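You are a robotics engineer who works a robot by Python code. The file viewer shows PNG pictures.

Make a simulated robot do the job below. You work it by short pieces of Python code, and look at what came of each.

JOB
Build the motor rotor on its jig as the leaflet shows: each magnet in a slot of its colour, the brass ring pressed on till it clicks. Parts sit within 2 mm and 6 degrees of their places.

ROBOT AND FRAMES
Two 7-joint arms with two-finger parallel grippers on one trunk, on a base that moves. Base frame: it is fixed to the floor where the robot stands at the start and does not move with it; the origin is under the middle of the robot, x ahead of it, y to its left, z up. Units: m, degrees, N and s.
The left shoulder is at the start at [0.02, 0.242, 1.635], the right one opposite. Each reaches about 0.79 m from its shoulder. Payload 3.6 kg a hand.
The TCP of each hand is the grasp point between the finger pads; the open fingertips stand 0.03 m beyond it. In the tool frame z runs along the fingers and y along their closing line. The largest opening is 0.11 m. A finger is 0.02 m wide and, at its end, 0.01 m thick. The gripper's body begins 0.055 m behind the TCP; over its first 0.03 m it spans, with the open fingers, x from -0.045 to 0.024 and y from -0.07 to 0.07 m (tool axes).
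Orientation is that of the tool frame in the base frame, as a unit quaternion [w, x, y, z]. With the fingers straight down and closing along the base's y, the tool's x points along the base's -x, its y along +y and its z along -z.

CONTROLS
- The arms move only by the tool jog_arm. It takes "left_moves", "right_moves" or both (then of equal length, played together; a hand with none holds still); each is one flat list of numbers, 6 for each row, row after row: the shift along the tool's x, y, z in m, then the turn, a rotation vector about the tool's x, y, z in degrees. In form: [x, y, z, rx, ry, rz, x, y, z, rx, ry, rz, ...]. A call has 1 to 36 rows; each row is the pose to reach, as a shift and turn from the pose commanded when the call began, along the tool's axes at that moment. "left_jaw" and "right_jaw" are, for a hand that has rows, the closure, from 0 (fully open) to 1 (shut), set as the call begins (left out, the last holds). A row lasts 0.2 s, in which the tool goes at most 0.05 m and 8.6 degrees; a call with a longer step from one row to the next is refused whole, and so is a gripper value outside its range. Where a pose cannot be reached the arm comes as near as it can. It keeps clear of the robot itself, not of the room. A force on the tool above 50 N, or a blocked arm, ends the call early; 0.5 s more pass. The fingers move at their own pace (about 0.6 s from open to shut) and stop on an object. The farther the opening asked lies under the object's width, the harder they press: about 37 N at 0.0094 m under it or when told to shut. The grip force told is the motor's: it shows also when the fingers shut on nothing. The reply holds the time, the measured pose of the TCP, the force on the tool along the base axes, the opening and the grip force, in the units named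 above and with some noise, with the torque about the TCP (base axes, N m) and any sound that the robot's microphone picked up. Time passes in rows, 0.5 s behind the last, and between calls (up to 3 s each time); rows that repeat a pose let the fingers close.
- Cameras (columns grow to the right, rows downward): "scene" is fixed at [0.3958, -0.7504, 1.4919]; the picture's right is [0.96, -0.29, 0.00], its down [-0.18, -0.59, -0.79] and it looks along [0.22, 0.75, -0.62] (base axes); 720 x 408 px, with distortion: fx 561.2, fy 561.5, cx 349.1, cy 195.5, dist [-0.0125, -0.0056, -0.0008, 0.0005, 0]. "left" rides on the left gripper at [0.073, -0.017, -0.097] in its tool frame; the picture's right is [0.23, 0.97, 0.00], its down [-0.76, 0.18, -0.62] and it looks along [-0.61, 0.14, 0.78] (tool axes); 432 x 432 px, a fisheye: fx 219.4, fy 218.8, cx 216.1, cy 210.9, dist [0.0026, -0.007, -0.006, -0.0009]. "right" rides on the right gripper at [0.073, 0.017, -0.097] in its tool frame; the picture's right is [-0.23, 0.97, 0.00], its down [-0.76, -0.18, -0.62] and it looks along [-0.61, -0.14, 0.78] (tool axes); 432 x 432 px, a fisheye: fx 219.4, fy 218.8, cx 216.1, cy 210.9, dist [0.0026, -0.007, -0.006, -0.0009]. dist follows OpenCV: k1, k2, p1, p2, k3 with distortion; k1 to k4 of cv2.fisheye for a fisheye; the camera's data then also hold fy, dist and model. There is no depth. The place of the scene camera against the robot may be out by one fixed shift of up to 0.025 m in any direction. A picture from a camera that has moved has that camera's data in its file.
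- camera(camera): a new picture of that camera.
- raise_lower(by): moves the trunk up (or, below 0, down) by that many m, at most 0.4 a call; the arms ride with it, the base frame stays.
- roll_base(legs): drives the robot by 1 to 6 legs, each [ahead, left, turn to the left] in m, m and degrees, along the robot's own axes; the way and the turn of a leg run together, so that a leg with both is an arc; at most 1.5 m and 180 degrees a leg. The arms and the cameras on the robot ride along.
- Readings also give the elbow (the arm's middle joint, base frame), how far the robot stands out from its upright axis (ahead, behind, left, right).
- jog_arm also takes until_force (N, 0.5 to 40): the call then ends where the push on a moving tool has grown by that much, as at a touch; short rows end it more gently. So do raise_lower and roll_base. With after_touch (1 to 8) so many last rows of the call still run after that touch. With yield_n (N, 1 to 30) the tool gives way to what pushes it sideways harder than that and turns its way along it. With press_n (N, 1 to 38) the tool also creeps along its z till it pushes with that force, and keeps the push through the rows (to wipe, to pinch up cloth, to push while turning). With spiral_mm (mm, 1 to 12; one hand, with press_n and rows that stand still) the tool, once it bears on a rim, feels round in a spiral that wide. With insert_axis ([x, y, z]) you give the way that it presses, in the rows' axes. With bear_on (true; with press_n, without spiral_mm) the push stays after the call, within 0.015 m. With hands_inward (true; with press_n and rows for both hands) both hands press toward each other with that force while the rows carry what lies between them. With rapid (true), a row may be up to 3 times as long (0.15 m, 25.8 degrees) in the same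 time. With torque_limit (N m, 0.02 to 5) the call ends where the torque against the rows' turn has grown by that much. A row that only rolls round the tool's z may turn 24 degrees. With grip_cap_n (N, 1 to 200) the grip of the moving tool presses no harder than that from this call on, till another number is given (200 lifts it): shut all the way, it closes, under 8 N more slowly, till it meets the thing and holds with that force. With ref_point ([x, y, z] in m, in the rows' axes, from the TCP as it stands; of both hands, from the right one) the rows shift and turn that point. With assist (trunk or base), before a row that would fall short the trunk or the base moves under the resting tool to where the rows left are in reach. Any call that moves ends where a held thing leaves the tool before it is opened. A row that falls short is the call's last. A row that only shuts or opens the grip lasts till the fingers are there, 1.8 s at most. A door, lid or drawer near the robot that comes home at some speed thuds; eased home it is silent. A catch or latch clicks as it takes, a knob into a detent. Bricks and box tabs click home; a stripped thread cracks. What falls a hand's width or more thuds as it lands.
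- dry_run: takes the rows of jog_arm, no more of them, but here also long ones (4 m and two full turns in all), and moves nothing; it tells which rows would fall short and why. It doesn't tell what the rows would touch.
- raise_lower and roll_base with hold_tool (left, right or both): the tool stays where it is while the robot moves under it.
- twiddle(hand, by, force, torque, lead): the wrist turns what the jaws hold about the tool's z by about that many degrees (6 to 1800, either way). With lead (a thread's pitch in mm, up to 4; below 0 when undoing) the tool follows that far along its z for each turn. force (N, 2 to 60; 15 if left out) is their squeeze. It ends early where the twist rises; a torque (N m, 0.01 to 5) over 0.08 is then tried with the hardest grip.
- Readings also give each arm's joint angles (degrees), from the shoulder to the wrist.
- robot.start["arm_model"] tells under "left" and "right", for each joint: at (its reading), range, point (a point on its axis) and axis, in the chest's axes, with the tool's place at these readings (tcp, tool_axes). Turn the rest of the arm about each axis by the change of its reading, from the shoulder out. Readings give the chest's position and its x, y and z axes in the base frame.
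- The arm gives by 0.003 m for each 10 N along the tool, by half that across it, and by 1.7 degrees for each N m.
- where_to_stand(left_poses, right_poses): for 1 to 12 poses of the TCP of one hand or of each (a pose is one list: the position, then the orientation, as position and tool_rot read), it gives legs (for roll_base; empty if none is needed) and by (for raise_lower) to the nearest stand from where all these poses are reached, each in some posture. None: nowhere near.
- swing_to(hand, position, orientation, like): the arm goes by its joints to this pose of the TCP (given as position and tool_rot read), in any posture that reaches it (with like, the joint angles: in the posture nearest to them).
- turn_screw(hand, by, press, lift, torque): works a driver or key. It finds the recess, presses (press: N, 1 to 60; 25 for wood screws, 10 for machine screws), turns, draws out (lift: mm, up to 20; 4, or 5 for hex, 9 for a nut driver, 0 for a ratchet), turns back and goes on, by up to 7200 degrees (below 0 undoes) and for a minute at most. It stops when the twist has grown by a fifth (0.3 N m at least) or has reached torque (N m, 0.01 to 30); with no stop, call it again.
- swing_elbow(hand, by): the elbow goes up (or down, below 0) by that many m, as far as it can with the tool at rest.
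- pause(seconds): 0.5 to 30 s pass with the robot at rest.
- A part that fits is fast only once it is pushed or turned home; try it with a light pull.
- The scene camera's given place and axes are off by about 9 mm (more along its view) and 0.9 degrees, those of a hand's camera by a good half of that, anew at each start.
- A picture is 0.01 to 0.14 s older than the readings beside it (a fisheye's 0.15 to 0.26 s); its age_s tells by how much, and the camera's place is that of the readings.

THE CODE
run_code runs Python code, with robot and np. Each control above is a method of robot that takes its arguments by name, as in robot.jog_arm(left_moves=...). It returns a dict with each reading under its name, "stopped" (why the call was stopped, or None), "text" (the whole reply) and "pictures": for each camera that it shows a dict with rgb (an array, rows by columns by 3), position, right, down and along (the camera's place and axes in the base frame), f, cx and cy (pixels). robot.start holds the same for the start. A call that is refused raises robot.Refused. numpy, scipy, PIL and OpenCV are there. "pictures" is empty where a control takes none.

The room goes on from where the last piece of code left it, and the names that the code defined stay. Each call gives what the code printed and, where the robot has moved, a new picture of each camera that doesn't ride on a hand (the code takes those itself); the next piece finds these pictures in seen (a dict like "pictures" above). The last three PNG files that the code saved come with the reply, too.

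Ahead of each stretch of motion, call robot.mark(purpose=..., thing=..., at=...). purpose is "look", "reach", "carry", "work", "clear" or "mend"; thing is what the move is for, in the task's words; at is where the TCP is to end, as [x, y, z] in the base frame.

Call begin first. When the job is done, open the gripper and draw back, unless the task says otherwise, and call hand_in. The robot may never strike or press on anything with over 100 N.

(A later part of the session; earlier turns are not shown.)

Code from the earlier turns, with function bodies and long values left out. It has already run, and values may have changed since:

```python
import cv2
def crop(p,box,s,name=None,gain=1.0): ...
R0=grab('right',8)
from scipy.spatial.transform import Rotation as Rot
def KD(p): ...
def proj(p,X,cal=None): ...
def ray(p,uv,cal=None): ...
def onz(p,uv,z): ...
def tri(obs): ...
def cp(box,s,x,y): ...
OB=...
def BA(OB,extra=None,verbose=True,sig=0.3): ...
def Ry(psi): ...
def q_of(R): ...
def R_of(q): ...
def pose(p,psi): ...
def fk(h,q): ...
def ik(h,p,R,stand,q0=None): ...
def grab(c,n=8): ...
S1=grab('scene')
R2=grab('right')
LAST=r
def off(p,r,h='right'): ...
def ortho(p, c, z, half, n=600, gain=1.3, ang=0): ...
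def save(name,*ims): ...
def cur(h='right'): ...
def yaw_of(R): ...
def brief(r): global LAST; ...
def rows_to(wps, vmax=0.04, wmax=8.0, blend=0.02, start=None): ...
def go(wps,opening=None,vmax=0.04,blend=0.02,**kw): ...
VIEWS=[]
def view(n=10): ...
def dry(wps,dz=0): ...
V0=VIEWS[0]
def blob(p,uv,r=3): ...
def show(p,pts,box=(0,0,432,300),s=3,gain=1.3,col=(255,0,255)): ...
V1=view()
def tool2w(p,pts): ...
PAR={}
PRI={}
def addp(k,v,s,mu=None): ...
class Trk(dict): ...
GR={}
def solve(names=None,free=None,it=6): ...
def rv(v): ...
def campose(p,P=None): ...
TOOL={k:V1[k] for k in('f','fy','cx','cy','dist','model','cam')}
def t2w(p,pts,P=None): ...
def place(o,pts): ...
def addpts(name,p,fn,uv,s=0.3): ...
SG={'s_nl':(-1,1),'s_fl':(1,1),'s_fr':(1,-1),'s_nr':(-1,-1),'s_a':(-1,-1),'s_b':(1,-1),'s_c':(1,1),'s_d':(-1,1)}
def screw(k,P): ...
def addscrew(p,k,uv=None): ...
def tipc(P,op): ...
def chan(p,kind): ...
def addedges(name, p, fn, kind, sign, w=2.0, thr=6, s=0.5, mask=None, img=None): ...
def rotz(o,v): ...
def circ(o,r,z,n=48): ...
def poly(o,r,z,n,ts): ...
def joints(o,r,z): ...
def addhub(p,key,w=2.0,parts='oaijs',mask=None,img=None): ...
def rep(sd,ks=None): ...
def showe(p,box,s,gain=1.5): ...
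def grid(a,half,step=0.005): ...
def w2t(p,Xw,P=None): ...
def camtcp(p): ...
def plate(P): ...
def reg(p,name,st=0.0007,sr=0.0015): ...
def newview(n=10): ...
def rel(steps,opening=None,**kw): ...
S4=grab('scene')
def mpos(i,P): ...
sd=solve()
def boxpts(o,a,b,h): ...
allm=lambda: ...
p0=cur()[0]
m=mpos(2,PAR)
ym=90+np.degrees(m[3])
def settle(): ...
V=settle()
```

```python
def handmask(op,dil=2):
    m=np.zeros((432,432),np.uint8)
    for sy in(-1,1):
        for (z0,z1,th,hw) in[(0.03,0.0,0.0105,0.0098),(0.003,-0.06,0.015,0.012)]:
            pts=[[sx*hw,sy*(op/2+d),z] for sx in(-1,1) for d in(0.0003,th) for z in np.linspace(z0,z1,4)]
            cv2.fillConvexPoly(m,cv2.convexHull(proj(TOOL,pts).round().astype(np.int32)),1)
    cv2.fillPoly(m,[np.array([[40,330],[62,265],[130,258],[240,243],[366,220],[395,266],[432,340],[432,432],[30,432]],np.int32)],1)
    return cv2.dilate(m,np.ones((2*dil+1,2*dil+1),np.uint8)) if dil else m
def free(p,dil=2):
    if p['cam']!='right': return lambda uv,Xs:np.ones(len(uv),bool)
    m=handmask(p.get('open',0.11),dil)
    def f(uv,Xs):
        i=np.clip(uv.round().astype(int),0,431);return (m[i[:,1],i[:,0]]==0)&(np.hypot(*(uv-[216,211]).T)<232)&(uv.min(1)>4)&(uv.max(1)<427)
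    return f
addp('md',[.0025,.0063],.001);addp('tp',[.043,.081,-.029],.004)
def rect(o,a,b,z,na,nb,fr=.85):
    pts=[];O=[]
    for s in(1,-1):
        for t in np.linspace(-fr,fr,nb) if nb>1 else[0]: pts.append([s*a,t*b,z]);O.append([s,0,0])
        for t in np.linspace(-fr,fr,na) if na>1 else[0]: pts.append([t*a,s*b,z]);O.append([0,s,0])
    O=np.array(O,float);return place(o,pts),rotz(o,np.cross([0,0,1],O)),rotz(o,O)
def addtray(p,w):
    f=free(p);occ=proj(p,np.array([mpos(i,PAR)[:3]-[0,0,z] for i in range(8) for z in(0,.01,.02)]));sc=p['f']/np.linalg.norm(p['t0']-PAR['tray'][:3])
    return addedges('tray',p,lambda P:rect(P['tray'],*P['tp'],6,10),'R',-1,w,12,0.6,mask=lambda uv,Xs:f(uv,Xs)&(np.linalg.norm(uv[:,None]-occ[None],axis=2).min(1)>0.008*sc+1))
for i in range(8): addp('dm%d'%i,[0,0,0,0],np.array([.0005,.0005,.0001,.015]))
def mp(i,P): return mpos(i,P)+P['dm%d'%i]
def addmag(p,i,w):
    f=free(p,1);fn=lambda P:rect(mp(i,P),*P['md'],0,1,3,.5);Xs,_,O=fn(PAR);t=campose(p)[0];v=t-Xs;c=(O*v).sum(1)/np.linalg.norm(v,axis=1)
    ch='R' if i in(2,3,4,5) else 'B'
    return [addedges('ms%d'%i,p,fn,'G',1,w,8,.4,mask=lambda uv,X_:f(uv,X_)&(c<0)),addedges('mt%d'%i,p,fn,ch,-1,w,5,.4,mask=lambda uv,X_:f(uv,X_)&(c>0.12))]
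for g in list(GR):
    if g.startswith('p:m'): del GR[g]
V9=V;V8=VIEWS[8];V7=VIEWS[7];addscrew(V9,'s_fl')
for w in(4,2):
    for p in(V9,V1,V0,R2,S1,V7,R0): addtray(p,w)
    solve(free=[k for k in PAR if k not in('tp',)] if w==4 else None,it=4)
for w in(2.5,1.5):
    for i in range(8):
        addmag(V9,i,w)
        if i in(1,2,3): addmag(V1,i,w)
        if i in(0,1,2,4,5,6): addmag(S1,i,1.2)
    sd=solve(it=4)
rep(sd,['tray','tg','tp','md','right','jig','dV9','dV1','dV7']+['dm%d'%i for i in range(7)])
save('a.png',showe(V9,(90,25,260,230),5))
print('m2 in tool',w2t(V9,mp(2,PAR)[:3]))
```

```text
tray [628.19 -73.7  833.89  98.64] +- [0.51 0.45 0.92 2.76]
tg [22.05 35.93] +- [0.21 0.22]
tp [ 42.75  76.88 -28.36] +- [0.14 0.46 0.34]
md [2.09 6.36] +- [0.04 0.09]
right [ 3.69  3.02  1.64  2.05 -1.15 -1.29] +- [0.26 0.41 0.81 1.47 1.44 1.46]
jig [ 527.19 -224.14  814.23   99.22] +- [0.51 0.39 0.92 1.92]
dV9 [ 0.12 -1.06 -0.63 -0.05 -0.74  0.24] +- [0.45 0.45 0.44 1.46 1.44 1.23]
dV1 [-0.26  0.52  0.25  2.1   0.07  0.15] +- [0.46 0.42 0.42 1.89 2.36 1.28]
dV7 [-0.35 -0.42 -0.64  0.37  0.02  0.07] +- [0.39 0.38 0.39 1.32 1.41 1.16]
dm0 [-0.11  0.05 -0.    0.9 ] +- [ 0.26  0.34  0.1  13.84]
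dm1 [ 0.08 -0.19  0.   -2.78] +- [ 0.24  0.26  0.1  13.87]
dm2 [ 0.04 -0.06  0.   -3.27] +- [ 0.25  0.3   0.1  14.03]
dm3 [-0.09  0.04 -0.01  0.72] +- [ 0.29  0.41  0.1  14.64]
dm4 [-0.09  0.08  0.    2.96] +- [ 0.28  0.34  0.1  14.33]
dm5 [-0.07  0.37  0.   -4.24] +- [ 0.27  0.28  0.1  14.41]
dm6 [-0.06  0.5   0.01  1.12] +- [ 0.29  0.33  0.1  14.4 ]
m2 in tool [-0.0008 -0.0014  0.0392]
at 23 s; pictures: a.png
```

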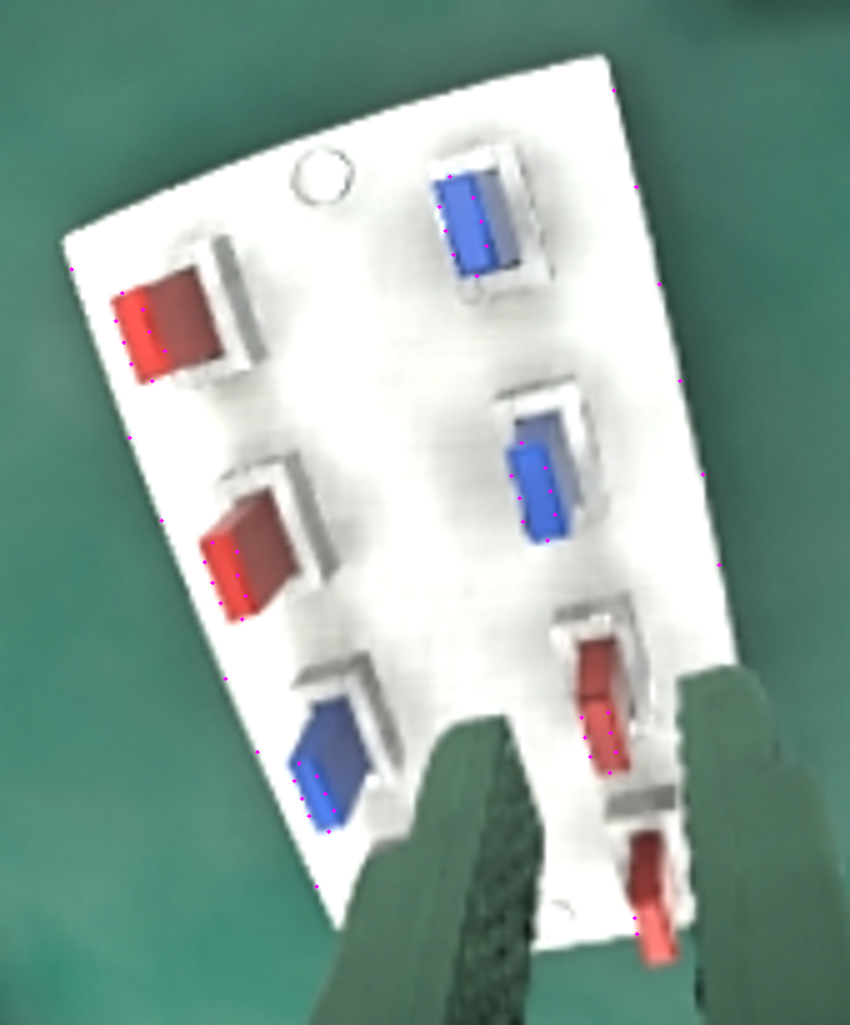

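```python
for w in(3,2):
    for p in(V9,V1,V0,R2,S1,V7,R0): addtray(p,w)
    solve(it=3)
addpts('f21',TOOL,lambda P:tipc(P,0.0213)[:3],[cp((90,25),5,*u) for u in[(508,714),(543,828),(677,679)]],0.5)
sd=solve(it=4);rep(sd,['tray','tg','tp','md','right','fw','fy','fz','dm2']);print(GR['p:f21tool'](PAR))
def pose_of(p): d=PAR['d'+p['id']];return p['tcp']+d[:3],rv(d[3:])@p['R']
def rel(steps,opening=None,level=None,**kw):
    R=Ry(yaw_of(cur()[1])) if level is None else level;rows=[]
    for s in steps:
        dy=s[3] if len(s)>3 else 0
        rows+=list(R.T@np.array(s[:3],float))+list(Rot.from_matrix(R.T@Ry(yaw_of(R)+dy)).as_rotvec(degrees=True))
    if opening is not None: kw['right_jaw']=float(np.clip(1-opening/0.11,0,1))
    return brief(robot.jog_arm(right_moves=[float(v) for v in rows],**kw))
t,R=pose_of(V9);m=mp(2,PAR);d=m[:3]+[0,0,.0215]-t;dy=90+np.degrees(PAR['tray'][3])-yaw_of(R);print(d,dy)
rel([[d[0]*.8,d[1]*.8,d[2]*.3,dy],[d[0],d[1],d[2]*.75,dy],[*d,dy]],level=R,opening=0.014)
V=settle()
for w in(3,1.5):
    addtray(V,w+.5)
    if w<2:
        for i in(0,1,2,4,5): addmag(V,i,w)
    sd=solve(it=3)
rep(sd,['d'+V['id'],'right','md']);print('m2 in tool',w2t(V,mp(2,PAR)[:3]),yaw_of(pose_of(V)[1]))
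save('a.png',showe(V,(80,25,270,240),5,1.1))
```

```text
tray [628.08 -73.5  833.9  100.41] +- [0.48 0.39 0.85 2.66]
tg [22.04 36.03] +- [0.21 0.22]
tp [ 42.72  75.18 -27.79] +- [0.14 0.19 0.3 ]
md [2.09 6.35] +- [0.04 0.09]
right [ 3.59  3.12  1.75  1.92 -0.88 -1.72] +- [0.24 0.4  0.7  1.45 1.42 1.45]
fw [9.4] +- [0.13]
fy [0.69] +- [0.19]
fz [30.14] +- [0.49]
dm2 [ 0.22 -0.16 -0.   -3.43] +- [ 0.24  0.29  0.1  14.04]
[-1.188   0.2466  0.2025  1.3687 -0.5441 -0.171 ]
[ 0.0017  0.0012 -0.0178] -0.686957946217646
t 23.9 p [ 0.6036 -0.0574  0.8555] yaw 95.68 z [-0.0113 -0.0006] F [0.0, -0.7, 0.1] T [0.02, 0.03, 0.04] open 0.0143 0.0 q [18.4, 19.2, -17.2, 74.6, 56.0, -104.6, -27.3] chest 1.3698 L [0.4025, 0.3039, 0.9335] None ["right joints allow a turn about the tool's z of: [170.0, -150.0]"]
t 24.4 p [ 0.6036 -0.0576  0.8556] yaw 95.59 z [-0.01    0.0009] F [-0.5, 0.3, 0.5] T [-0.01, 0.02, 0.03] open 0.0143 0.0 q [18.4, 19.2, -17.2, 74.7, 56.0, -104.6, -27.3] chest 1.3698 L [0.4025, 0.3039, 0.9335] None []
V10 mean [ 0.6041 -0.0566  0.8555] yaw 95.57 tilt [-0.0094  0.0023] cam-read [ 0.9  2.1 -0.2]
dV10 [ 0.31 -1.03 -0.07 -0.25 -0.42  0.11] +- [0.37 0.37 0.4  1.44 1.42 1.26]
right [ 3.58  3.16  1.41  1.99 -0.67 -1.97] +- [0.24 0.39 0.68 1.42 1.4  1.44]
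md [2.09 6.42] +- [0.03 0.07]
m2 in tool [ 0.0002 -0.0001  0.0212] 95.57394179343952
at 24 s; pictures: scene, a.png
```

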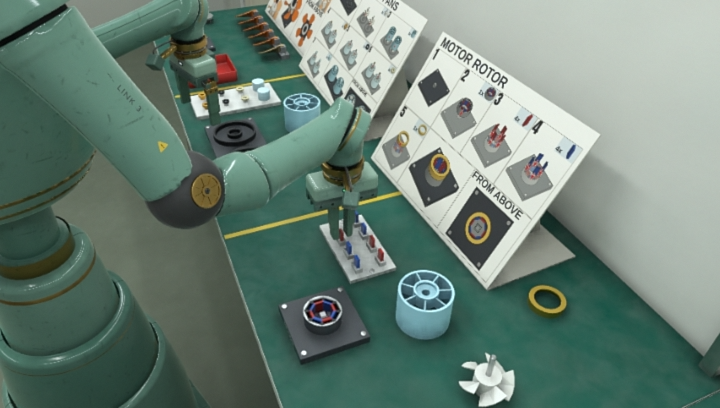

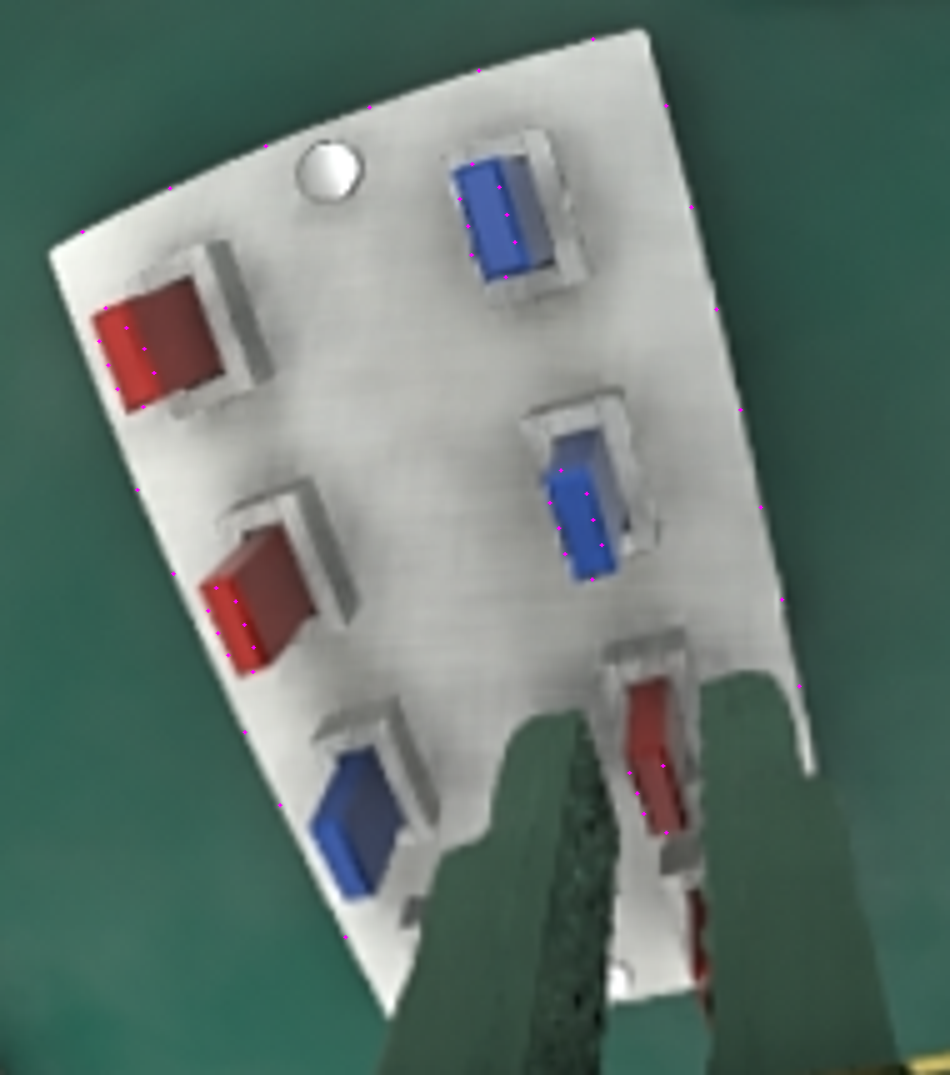

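```python
R9=pose_of(V9)[1]
TILT=Rot.from_matrix(R9.T@Ry(yaw_of(R9))).as_rotvec(degrees=True)
brief(robot.jog_arm(right_moves=[0,0,0,float(-TILT[0]),float(-TILT[1]),0],right_jaw=1.0))
Vg=newview(6)
HUB=PAR['hub4'].copy();HUB[:2]=PAR['jig'][:2];HUB[3]=PAR['jig'][3]
def slot(k,h=None):
    h=HUB if h is None else h;a=k*np.pi/4;return place(h,[.02227*np.cos(a),.02227*np.sin(a),0])
assert 0.002<LAST['right_opening']<0.007
s=slot(0);p0=cur()[0];ya=90+np.degrees(HUB[3])
robot.mark(purpose='carry',thing='red magnet',at=[float(s[0]),float(s[1]),0.865])
go([([p0[0],p0[1],0.900],ya),([s[0],s[1],0.900],ya),([s[0],s[1],0.888],ya)],vmax=0.03,blend=0.015)
V=settle()
save('a.png',np.array(crop(Vg,(170,130,260,220),6,None,1.5)),np.array(crop(V,(170,130,260,220),6,None,1.5)))
crop(V,(80,50,330,260),5,'b.png',1.5)
```

```text
t 25.1 p [ 0.604  -0.0575  0.8552] yaw 95.59 z [-0.0055 -0.0031] F [-0.5, 0.1, 1.0] T [0.05, 0.01, 0.03] open 0.0038 27.4 q [18.3, 19.2, -17.4, 74.7, 55.6, -104.2, -27.3] chest 1.3698 L [0.4024, 0.3039, 0.9335] None ["right joints allow a turn about the tool's z of: [170.0, -150.0]"]
V11 mean [ 0.6044 -0.057   0.8551] yaw 95.60 tilt [-0.0052 -0.0009] cam-read [ 0.7  0.9 -0.2]
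t 27.5 p [ 0.5488 -0.2217  0.8864] yaw 95.68 z [-0.0028 -0.0001] F [0.6, 0.1, 0.0] T [0.01, -0.05, 0.01] open 0.0038 27.7 q [-7.6, 34.0, 2.1, 97.6, 67.9, -106.8, -34.2] chest 1.3701 L [0.4024, 0.3038, 0.9336] None ["right joints allow a turn about the tool's z of: [200.0, -140.0]"]
t 28.0 p [ 0.5489 -0.2214  0.8865] yaw 95.68 z [-0.0028 -0.0001] F [-0.2, 0.6, -0.2] T [0.01, -0.02, 0.0] open 0.0038 27.1 q [-7.5, 34.0, 2.0, 97.7, 67.9, -106.8, -34.2] chest 1.3701 L [0.4024, 0.3038, 0.9336] None []
V12 mean [ 0.5501 -0.2212  0.8866] yaw 95.61 tilt [-0.0012 -0.0002] cam-read [2.3 0.5 0.2]
at 28 s; pictures: scene, a.png, b.png
```

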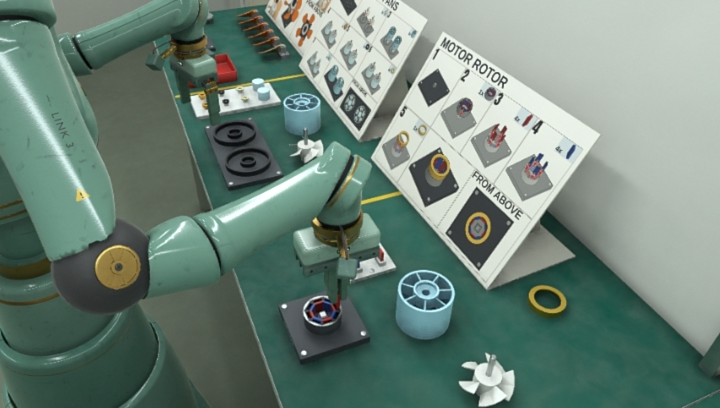

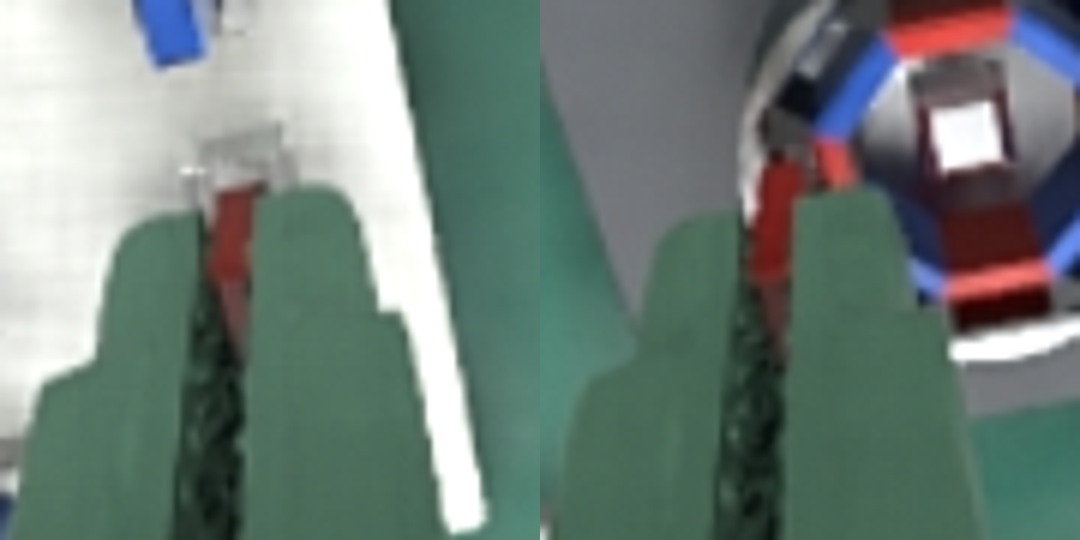

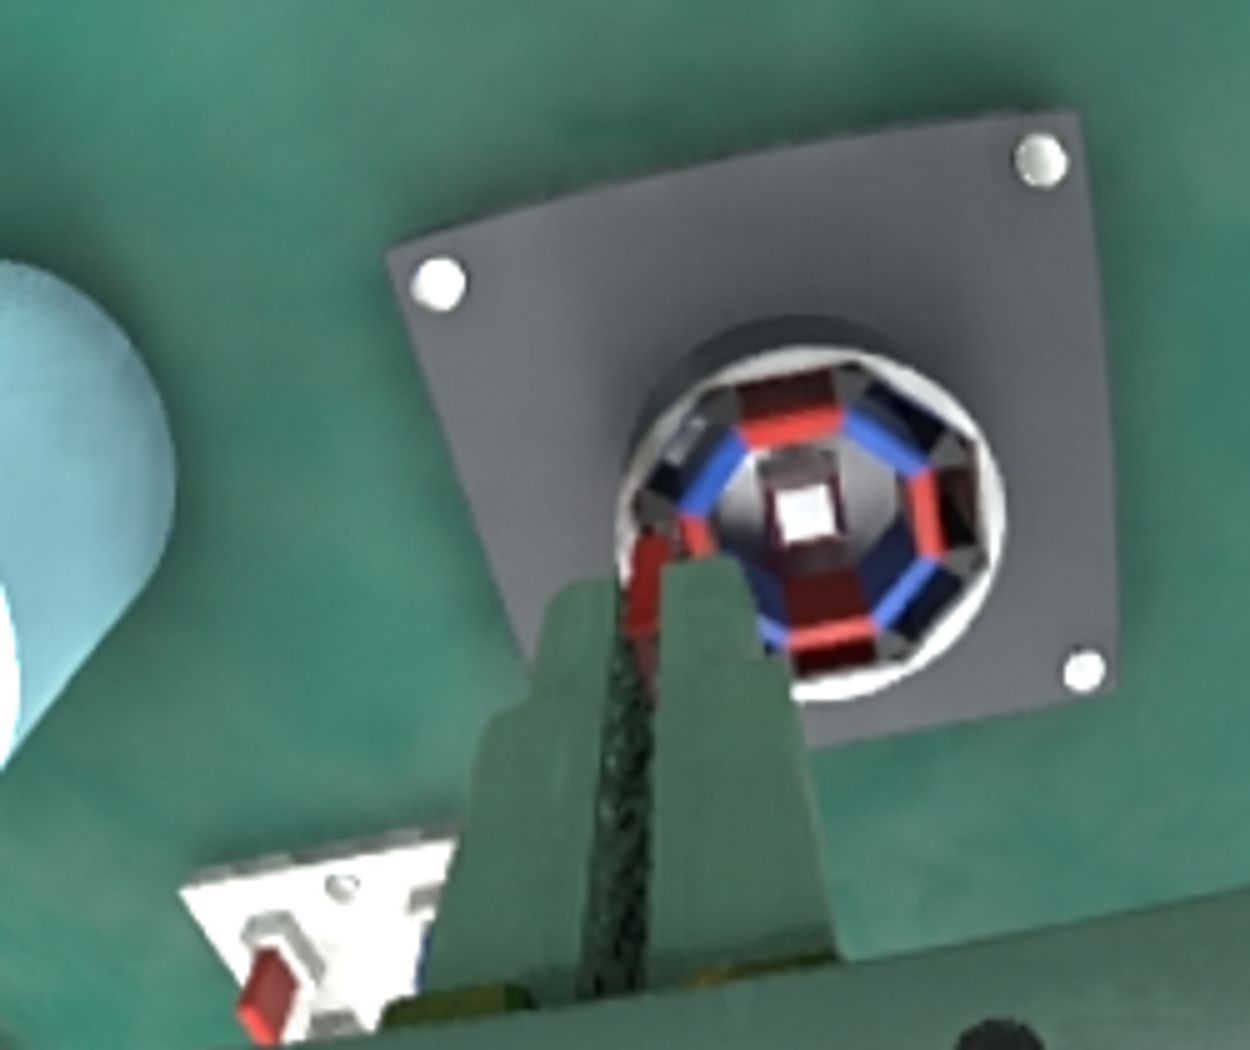

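```python
def plane_img(p,xx,ylim=.012,z0=.015,z1=.060,sc=15000,gain=2):
    Y,Z=np.meshgrid(np.arange(-ylim,ylim,1/sc),np.arange(z0,z1,1/sc));uv=proj(TOOL,np.stack([Y*0+xx,Y,Z],-1)).astype(np.float32)
    a=np.clip(cv2.remap(p['rgb'].astype(np.float32),uv[...,0],uv[...,1],cv2.INTER_CUBIC)*gain,0,255).astype(np.uint8)
    for y in(-.0022,.0022): a[::5,int(round((y+ylim)*sc))]=(255,255,0)
    for z in np.arange(.02,z1-.001,.01): a[int(round((z-z0)*sc)),::5]=(255,255,0)
    return a
FILLED=[]
def hubmask(p,held=True):
    m=handmask(p['open'],2);e=np.zeros_like(m)
    if held: cv2.fillConvexPoly(e,cv2.convexHull(proj(TOOL,[[x,y,z] for x in(-.007,.007) for y in(-.0025,.0025) for z in(.02,.054)]).round().astype(np.int32)),1)
    for k in FILLED:
        o=np.r_[slot(k)+[0,0,.011],HUB[3]+k*np.pi/4];cv2.fillConvexPoly(e,cv2.convexHull(proj(p,boxpts(o,.0027,.0067,.011)).round().astype(np.int32)),1)
    m|=cv2.dilate(e,np.ones((5,5),np.uint8))
    def f(uv,Xs):
        i=np.clip(uv.round().astype(int),0,431);return m[i[:,1],i[:,0]]==0
    return f
def fithub(V,held=True,full=True):
    global HUB
    f=free(V,7);key='hub'+V['id'];hull=cv2.convexHull(proj(V,np.vstack([circ(HUB,.032,z,24)[0] for z in(.004,-.021)]+[circ(HUB,.028,.012,24)[0]])).astype(np.float32))
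    out=lambda uv,d=0:np.array([cv2.pointPolygonTest(hull,(float(u),float(v)),True)<-d for u,v in uv])
    for k in SG:
        if len(k)==4:
            uv=proj(V,screw(k,PAR))[None]
            if f(uv,0)[0] and out(uv,4)[0]: addscrew(V,k)
    mine=lambda:[g for g in GR if g.endswith(V['id'])]
    solve(mine(),['d'+V['id']]);addp(key,HUB,np.array([.001,.001,.0002,.04]));f2=free(V,3)
    for w in(2,1.3):
        addhub(V,key,w,'oi',hubmask(V,held));addedges('plate',V,plate,'R',-1,w,4,.7,mask=lambda uv,Xs:f2(uv,Xs)&out(uv));sd=solve(mine(),['d'+V['id'],key],4)
    if full: PRI[key]=(HUB.copy(),np.array([.003,.003,.003,.04]));GR['c:'+key]=lambda P:(P[key][2:3]-P['jig'][2]-P['hh'])/.0001;sd=solve(it=3)
    HUB=PAR[key].copy();print('hub',HUB,'-jig mm,mrad',((HUB-PAR['jig'])*1000).round(2),'sd yaw',sd[key][3].round(4),'d',(PAR['d'+V['id']]*1000).round(1),{g:(len(GR[g](PAR)),round(float(np.sqrt(np.mean(GR[g](PAR)**2))),1)) for g in mine()})
addp('hh',.019,.003)
fithub(V)
print('slot in tool',w2t(V,slot(0)));print(PAR['hd'],PAR['right'],PAR['hh'],PAR['jp'])
save('a.png',plane_img(Vg,.0066),plane_img(V,.0066),grid(ortho(V,HUB,HUB[2],0.032,675,2,np.degrees(HUB[3])),.032))
save('b.png',showe(V,(140,60,320,220),6))
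```

```text
hub [ 0.5268 -0.2227  0.8332  0.0891] -jig mm,mrad [ -0.34   1.25  18.36 -10.91] sd yaw 0.0169 d [ 0.2 -0.2 -0.7 -0.   0.1 -0.1] {'p:s_nlV12': (2, 0.5), 'p:s_frV12': (2, 0.9), 'p:s_nrV12': (2, 1.5), 'e:hubV12oV12': (36, 0.4), 'e:hubV12mV12': (24, 0.6), 'e:hubV12iV12': (21, 1.0), 'e:plateV12': (39, 0.3), 'c:hubV12': (1, 0.0)}
slot in tool [-0.0008  0.0011  0.0527]
[0.0294 0.0251 0.0194 0.0155 0.0062] [ 0.0036  0.0032  0.0013  0.002  -0.0008 -0.0019] [0.0184] [ 0.0544 -0.002 ]
at 28 s; pictures: a.png, b.png
```

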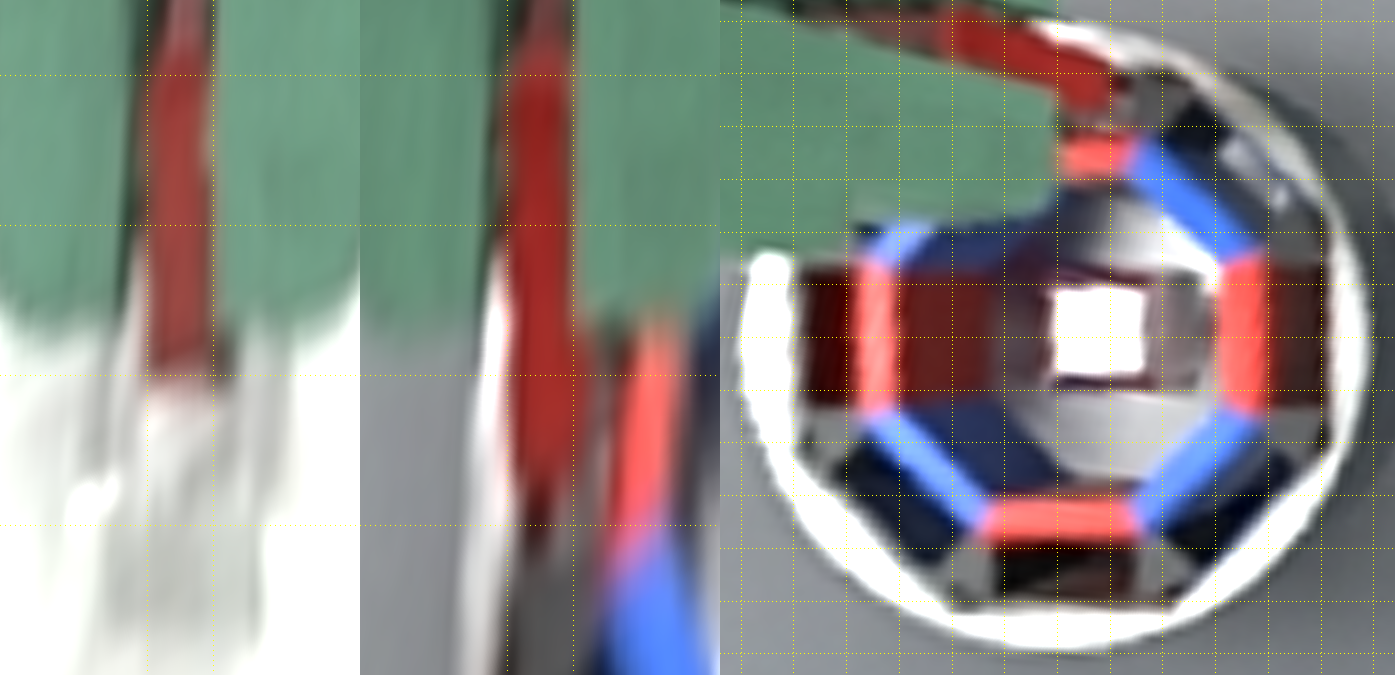

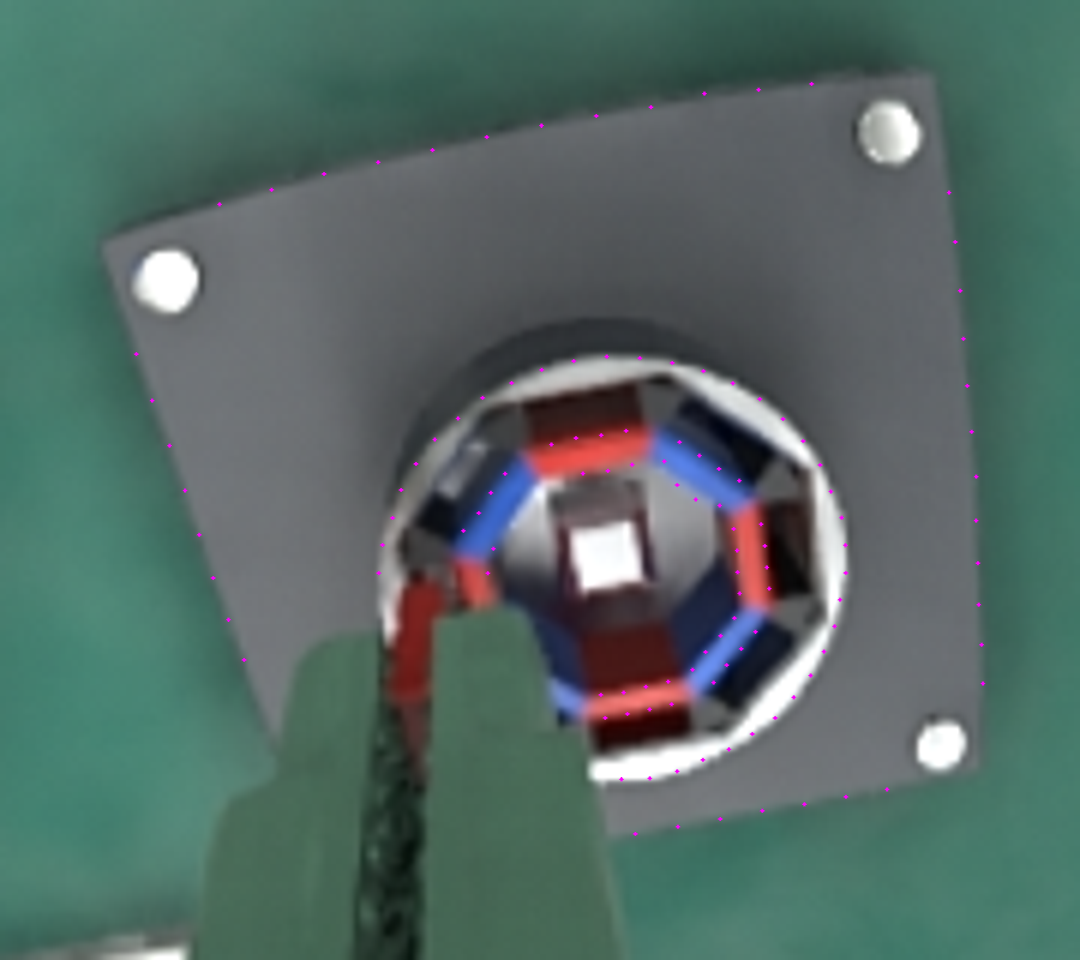

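```python
import re
def cls_of(key):
    m=re.match(r'e:(hub(?:V\d+|\d))([a-z])([A-Z]\d+)$',key)
    if m: return 'b_h'+m.group(2)+('' if m.group(3)[0]=='V' and m.group(3)!='V0' else m.group(3))
    m=re.match(r'e:([a-z]+)\d?([A-Z])\d+$',key);return 'b_'+m.group(1)+('V' if m.group(2) in'VR' else m.group(2))
def wrapb(key,s):
    c=cls_of(key)
    if c not in PAR: addp(c,0,0.25)
    f=GR[key];GR[key]=lambda P:f(P)+P[c][0]/s
for g in list(GR):
    if g.startswith('e:'): wrapb(g,.6 if 'tray' in g else .4 if g[2]=='m' else .7 if g=='e:plateV12' else .5)
_addedges=addedges
def addedges(name,p,fn,kind,sign,w=2.0,thr=6,s=0.5,mask=None,img=None):
    k=_addedges(name,p,fn,kind,sign,w,thr,s,mask,img);wrapb(k,s);return k
PRI['hd']=(np.array([.029,.025,.019,.0155,.0062]),np.array([.0001,.003,.003,.003,.003]))
GR['c:hub4']=lambda P:np.r_[(P['hub4'][:3]-P['hubV12'][:3])/.00015,(P['hubV12'][:2]-P['jig'][:2])/.0002]
sd=solve(it=5);rep(sd,[k for k in sd if k[0]!='d' or k[1]=='V'])
HUB=PAR['hubV12'].copy();V10=VIEWS[10]
print('m2 in tool',w2t(V10,mp(2,PAR)[:3]))
def slot(k,h=None):
    h=HUB if h is None else h;a=k*np.pi/4;r=(PAR['hd'][1]+PAR['hd'][2])/2;return place(h,[r*np.cos(a),r*np.sin(a),0])
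print('slot in tool',w2t(V,slot(0)))
save('a.png',plane_img(V10,.0063),plane_img(Vg,.0063),plane_img(V,.0063))
save('b.png',show(V10,proj(V10,np.vstack([boxpts(mp(i,PAR),*PAR['md'],.02) for i in range(7)])),(90,45,230,205),7,1.2))
```

```text
b_ha [-345.43] +- [177.82]
b_haL2 [-353.78] +- [108.44]
b_haR0 [-195.78] +- [94.52]
b_haR2 [-77.96] +- [104.58]
b_haS1 [-198.78] +- [96.32]
b_haV0 [164.26] +- [108.97]
b_hi [362.63] +- [189.71]
b_hm [-581.95] +- [188.56]
b_ho [318.61] +- [118.79]
b_hoL2 [122.2] +- [91.19]
b_hoR0 [290.32] +- [75.22]
b_hoR2 [359.6] +- [80.74]
b_hoS1 [340.66] +- [76.27]
b_hoV0 [298.54] +- [82.99]
b_hs [1.19] +- [249.16]
b_msS [6.48] +- [132.77]
b_msV [177.02] +- [175.28]
b_mtS [-45.26] +- [137.79]
b_mtV [-196.73] +- [163.46]
b_plateV [71.95] +- [231.87]
b_trayS [135.54] +- [134.93]
b_trayV [129.36] +- [118.36]
dV0 [-0.21  0.06  0.16 -2.89  1.7   0.14] +- [0.67 0.53 0.49 1.38 2.11 0.98]
dV1 [-0.22  0.72  0.08  1.46  2.07  0.64] +- [0.44 0.4  0.4  1.93 2.33 1.25]
dV10 [ 0.32 -0.83 -0.07 -0.23 -0.43  0.1 ] +- [0.34 0.35 0.4  1.44 1.42 1.26]
dV12 [ 0.31 -0.48 -0.58  0.37  0.37 -0.1 ] +- [0.37 0.38 0.37 1.4  1.42 1.2 ]
dV2 [-0.98 -0.01  0.41 -0.98  0.56  0.3 ] +- [0.44 0.38 0.43 2.64 2.66 2.95]
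dV4 [ 1.01  1.28  1.03 -0.78  1.73  0.05] +- [0.37 0.37 0.39 2.6  2.61 1.73]
dV5 [ 1.42 -1.48  1.72 -2.26  1.8  -0.87] +- [0.43 0.47 0.44 5.1  5.16 2.09]
dV7 [-0.4  -0.14 -0.4   0.35 -0.2  -0.4 ] +- [0.35 0.34 0.35 1.31 1.41 1.13]
dV8 [-0.49  0.48 -0.23 -0.36 -1.49 -0.65] +- [0.35 0.35 0.35 2.5  2.16 1.5 ]
dV9 [-0.13 -0.63 -0.33 -0.   -0.53  0.59] +- [0.34 0.34 0.39 1.43 1.42 1.14]
fj [475.84 286.52 812.3  100.13] +- [0.66 0.68 0.86 1.69]
fj_s [ 49.91 116.94] +- [0.12 0.27]
fw [9.45] +- [0.13]
fy [0.77] +- [0.18]
fz [30.18] +- [0.49]
hd [28.95 25.22 19.64 15.14  6.23] +- [0.08 0.14 0.14 0.13 0.28]
hh [20.08] +- [0.28]
hub0 [559.14  91.93 820.88 330.4 ] +- [0.42 0.38 0.76 8.57]
hub1 [ 529.25 -226.24  855.59   92.78] +- [ 0.42  0.36  0.8  11.37]
hub2 [ 528.17 -225.95  852.34   89.74] +- [ 0.49  0.42  0.87 13.45]
hub3 [ 526.4  -224.34  850.5    92.04] +- [ 0.4   0.34  0.78 13.3 ]
hub4 [ 527.1  -223.56  834.59   91.35] +- [ 0.38  0.33  0.75 13.54]
hubV12 [ 527.07 -223.54  834.58   88.27] +- [ 0.38  0.34  0.75 16.71]
hz [ -0.25 -17.94 -25.  ] +- [0.07 0.67 5.  ]
jig [ 527.17 -223.91  814.5   100.2 ] +- [0.37 0.33 0.74 1.76]
jig_s [46.95] +- [0.08]
jp [54.44 -2.02] +- [0.2  0.21]
left [-11.09   3.9   -8.03  -2.26  -2.61 -17.74] +- [1.22 1.45 1.14 2.97 2.33 1.95]
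md [2.1  6.36] +- [0.08 0.11]
right [ 3.48  3.08  1.49  1.83 -0.13 -1.7 ] +- [0.23 0.38 0.65 1.39 1.34 1.38]
scene [  7.85   8.   -12.81   0.09   8.26  -5.58] +- [2.01 2.08 1.93 1.96 1.98 2.03]
tg [22.04 36.01] +- [0.21 0.21]
tp [ 42.5   74.89 -27.52] +- [0.2  0.25 0.34]
tray [627.75 -73.14 834.02 100.53] +- [0.37 0.35 0.78 2.4 ]
m2 in tool [ 0.0002 -0.0001  0.0214]
slot in tool [-0.0001  0.0009  0.0514]
at 28 s; pictures: a.png, b.png
```

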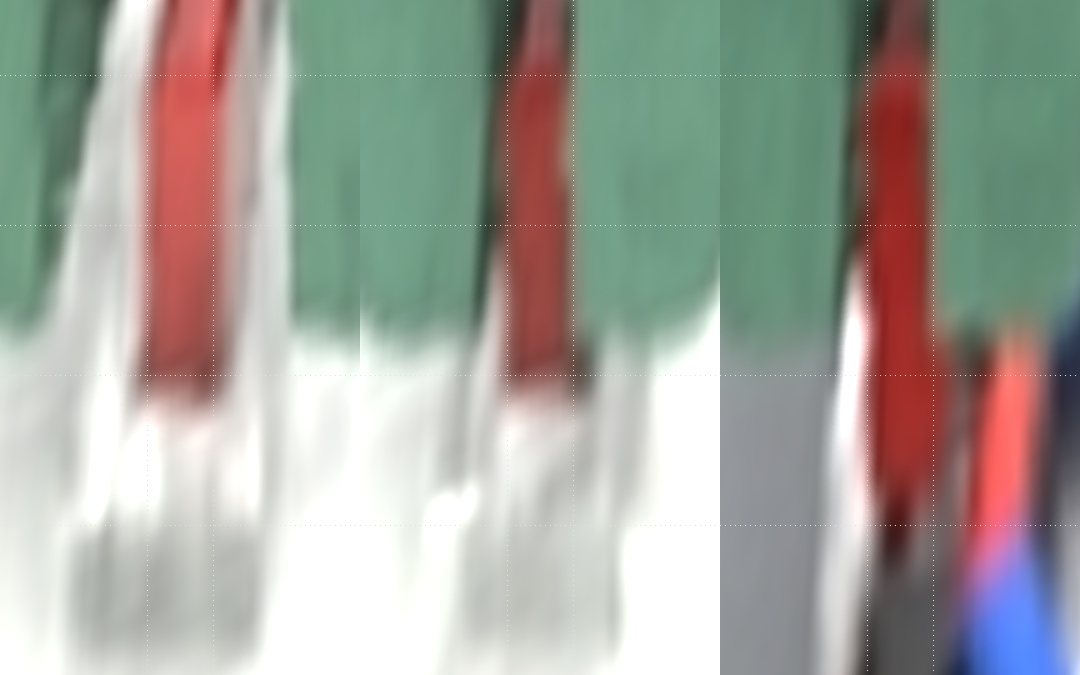

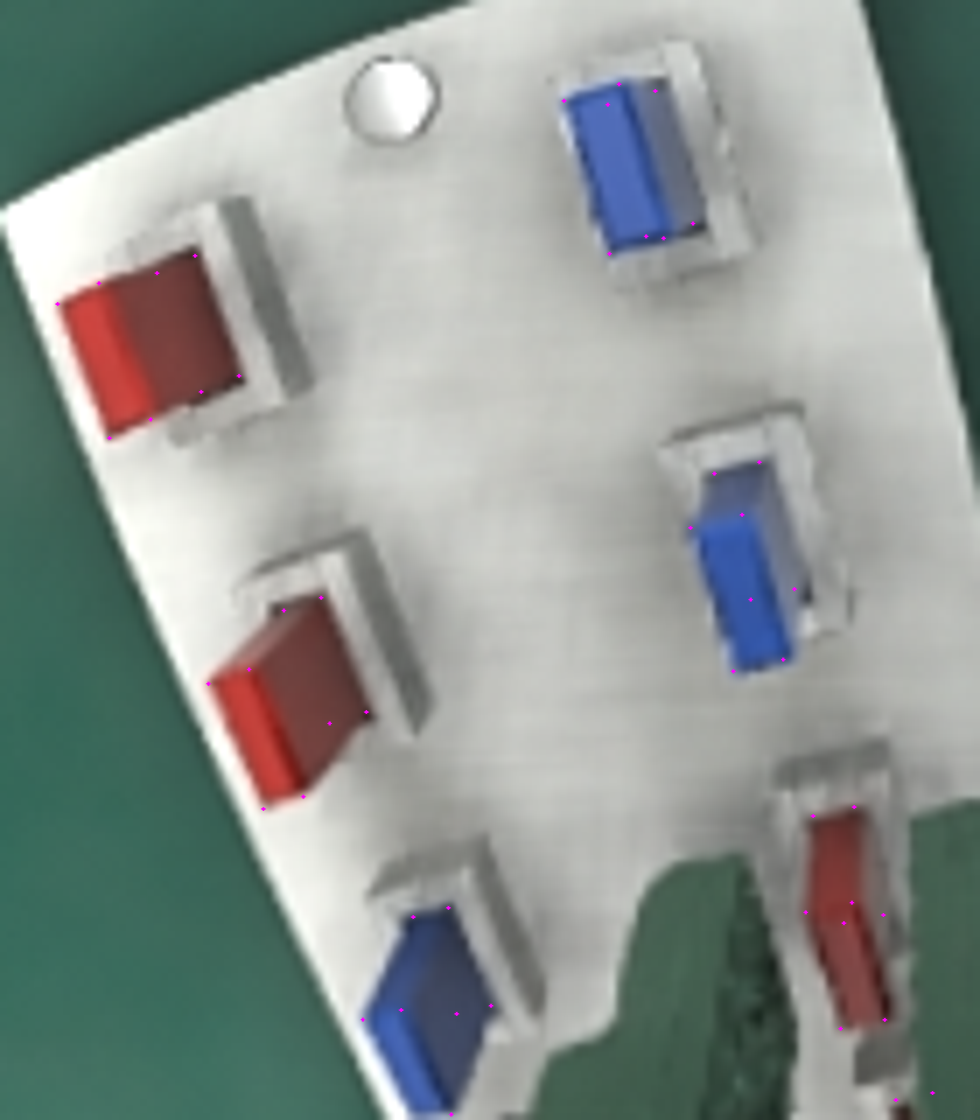

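```python
def insert(V,k,mb,depth,force=5):
    t,R=pose_of(V);d=slot(k)-t2w(V,mb);gap=-d[2];z0=cur()[0][2];print('corr',d)
    zs=[min(.0006,gap*.3),gap*.7]+list(gap+np.r_[.001,np.arange(.0035,depth-.0015,.0035),depth])
    rel([[d[0],d[1],-z] for z in zs],until_force=force);print('inserted',round(z0-cur()[0][2]-gap,4))
insert(V,0,[0,.0001,.0487],.020)
V=newview(6);crop(V,(140,80,320,230),6,'a.png',1.6)
```

```text
corr [-0.0008  0.0001 -0.0027]
t 30.5 p [ 0.5506 -0.221   0.8654] yaw 95.68 z [-0.0013 -0.0015] F [-1.3, -0.5, 1.3] T [-0.02, -0.01, -0.05] open 0.0038 27.2 q [-7.0, 33.0, 0.7, 93.9, 64.7, -102.3, -37.4] chest 1.3701 L [0.4022, 0.304, 0.9336] stopped in row 9 (right hand): the force on the tool changed by as much as was asked; the commanded pose now lies on the row's line, as far along as the tool got ["right joints allow a turn about the tool's z of: [190.0, -140.0]", "stopped in row 9 (right hand): the force on the tool changed by as much as was asked; the commanded pose now lies on the row's line, as far along as the tool got"]
inserted 0.0184
V13 mean [ 0.5506 -0.2204  0.8659] yaw 95.65 tilt [-0.0004  0.0007] cam-read [0.  1.3 1. ]
at 31 s; pictures: scene, a.png
```

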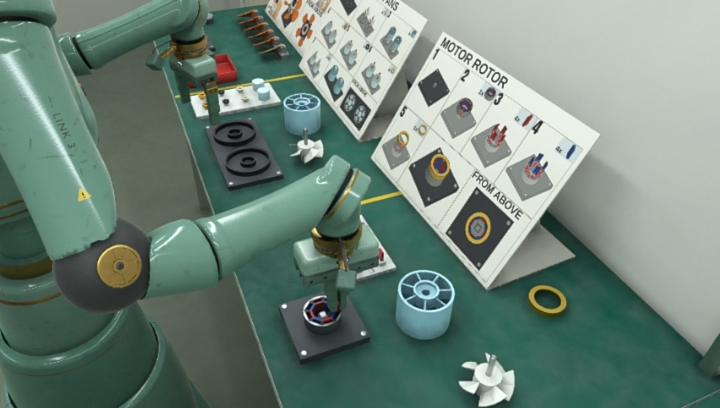

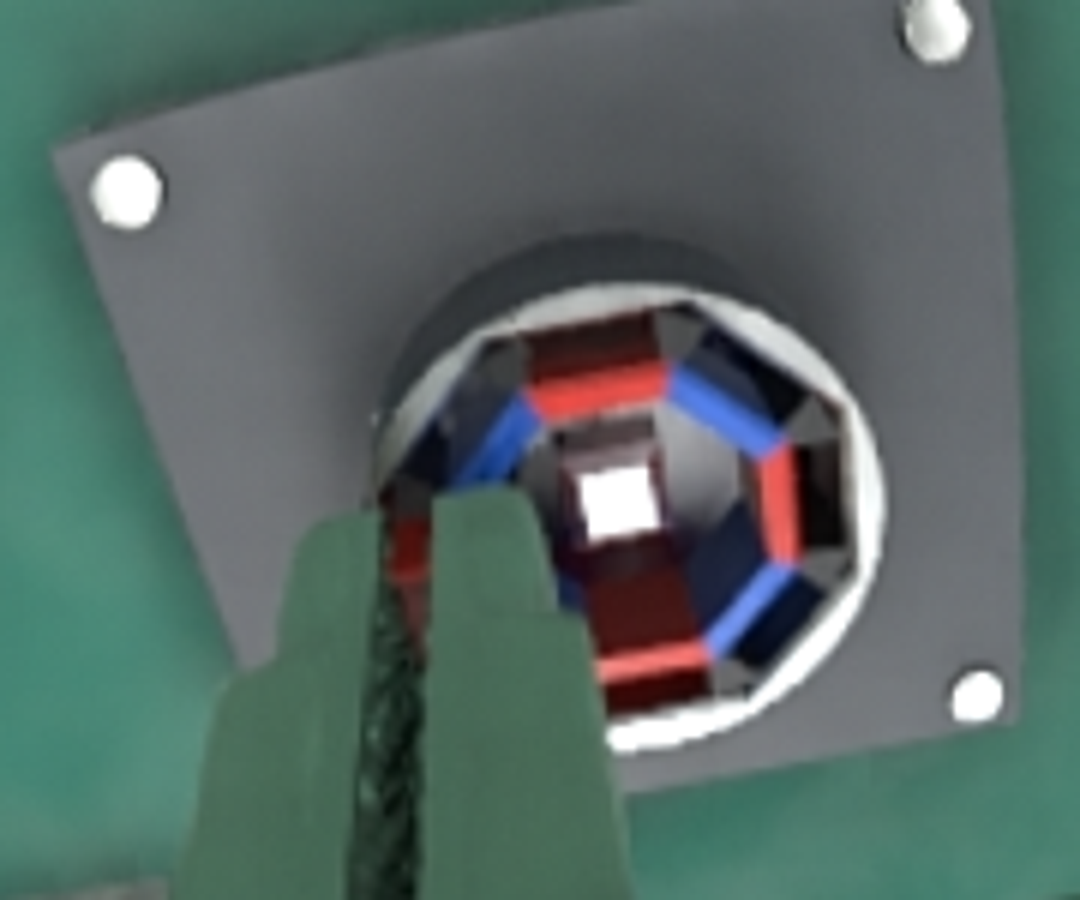

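```python
def curm():
    p=grab('right',1);t,R=camtcp(p);t2,R2_=cur();return (t+t2)/2+[0,-.0004,-.0002],Ry((yaw_of(R)+yaw_of(R2_))/2)
def go(wps,opening=None,vmax=0.035,blend=0.015,wait=0,**kw):
    rows=[0.]*6*wait+rows_to(wps,vmax,blend=blend,start=curm())
    if opening is not None: kw['right_jaw']=float(np.clip(1-opening/0.11,0,1))
    return brief(robot.jog_arm(right_moves=rows,**kw))
COL=lambda i:'red magnet' if i in(2,3,4,5) else 'blue magnet'
LEFT=[0,1,3,4,5,6,7];GZ=.0225
def fl(v): return [float(x) for x in v]
def fittray(V):
    mine=lambda:[g for g in GR if g.endswith(V['id'])]
    for w in(4,2,1.5):
        addtray(V,w+.5)
        if w<3:
            for i in LEFT: addmag(V,i,w)
        sd=solve(mine(),['d'+V['id']],4)
    r=np.concatenate([GR[g](PAR) for g in mine()]);print('trayfit',len(r),np.sqrt(np.mean(r**2)).round(2),(PAR['d'+V['id']]*1000).round(1),(sd['d'+V['id']]*1000).round(2))
def reach(i,up=0.888):
    global V
    m=mp(i,PAR);p0,R=curm();ya=90+np.degrees(PAR['tray'][3]);g=m[:3]+[0,0,GZ]
    robot.mark(purpose='reach',thing=COL(i),at=fl(g))
    go([([p0[0],p0[1],up],yaw_of(R)),([m[0],m[1],0.884],ya),(g,ya)],opening=0.016,vmax=0.03,blend=0.012,wait=1)
    V=settle();fittray(V);print('magnet in tool',w2t(V,m[:3]))
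    save('a.png',showe(V,(80,25,330,260),4,1.1))
FILLED.append(0)
reach(4)
```

```text
t 33.1 p [ 0.6536 -0.1248  0.8555] yaw 95.68 z [-0.0028 -0.0001] F [0.4, 0.7, -0.7] T [-0.02, 0.01, -0.03] open 0.0161 0.1 q [22.5, 24.5, -13.1, 64.5, 57.8, -98.8, -40.1] chest 1.3701 L [0.4024, 0.3039, 0.9335] None ["right joints allow a turn about the tool's z of: [280.0, -140.0]"]
t 33.6 p [ 0.6536 -0.1246  0.8554] yaw 95.68 z [-0.0028 -0.0001] F [-0.3, -0.5, 1.0] T [0.01, 0.01, -0.02] open 0.0161 0.1 q [22.5, 24.5, -13.1, 64.5, 57.8, -98.7, -40.1] chest 1.3701 L [0.4025, 0.3039, 0.9335] None []
V14 mean [ 0.6539 -0.1245  0.856 ] yaw 95.63 tilt [-0.0013  0.0013] cam-read [0.5 0.2 1.1]
trayfit 41 1.1 [ 0.9  0.2 -1.2 -0.4  0.3 -0.4] [0.08 0.18 0.27 1.47 1.43 1.31]
magnet in tool [ 0.0004 -0.0004  0.0208]
at 34 s; pictures: scene, a.png
```

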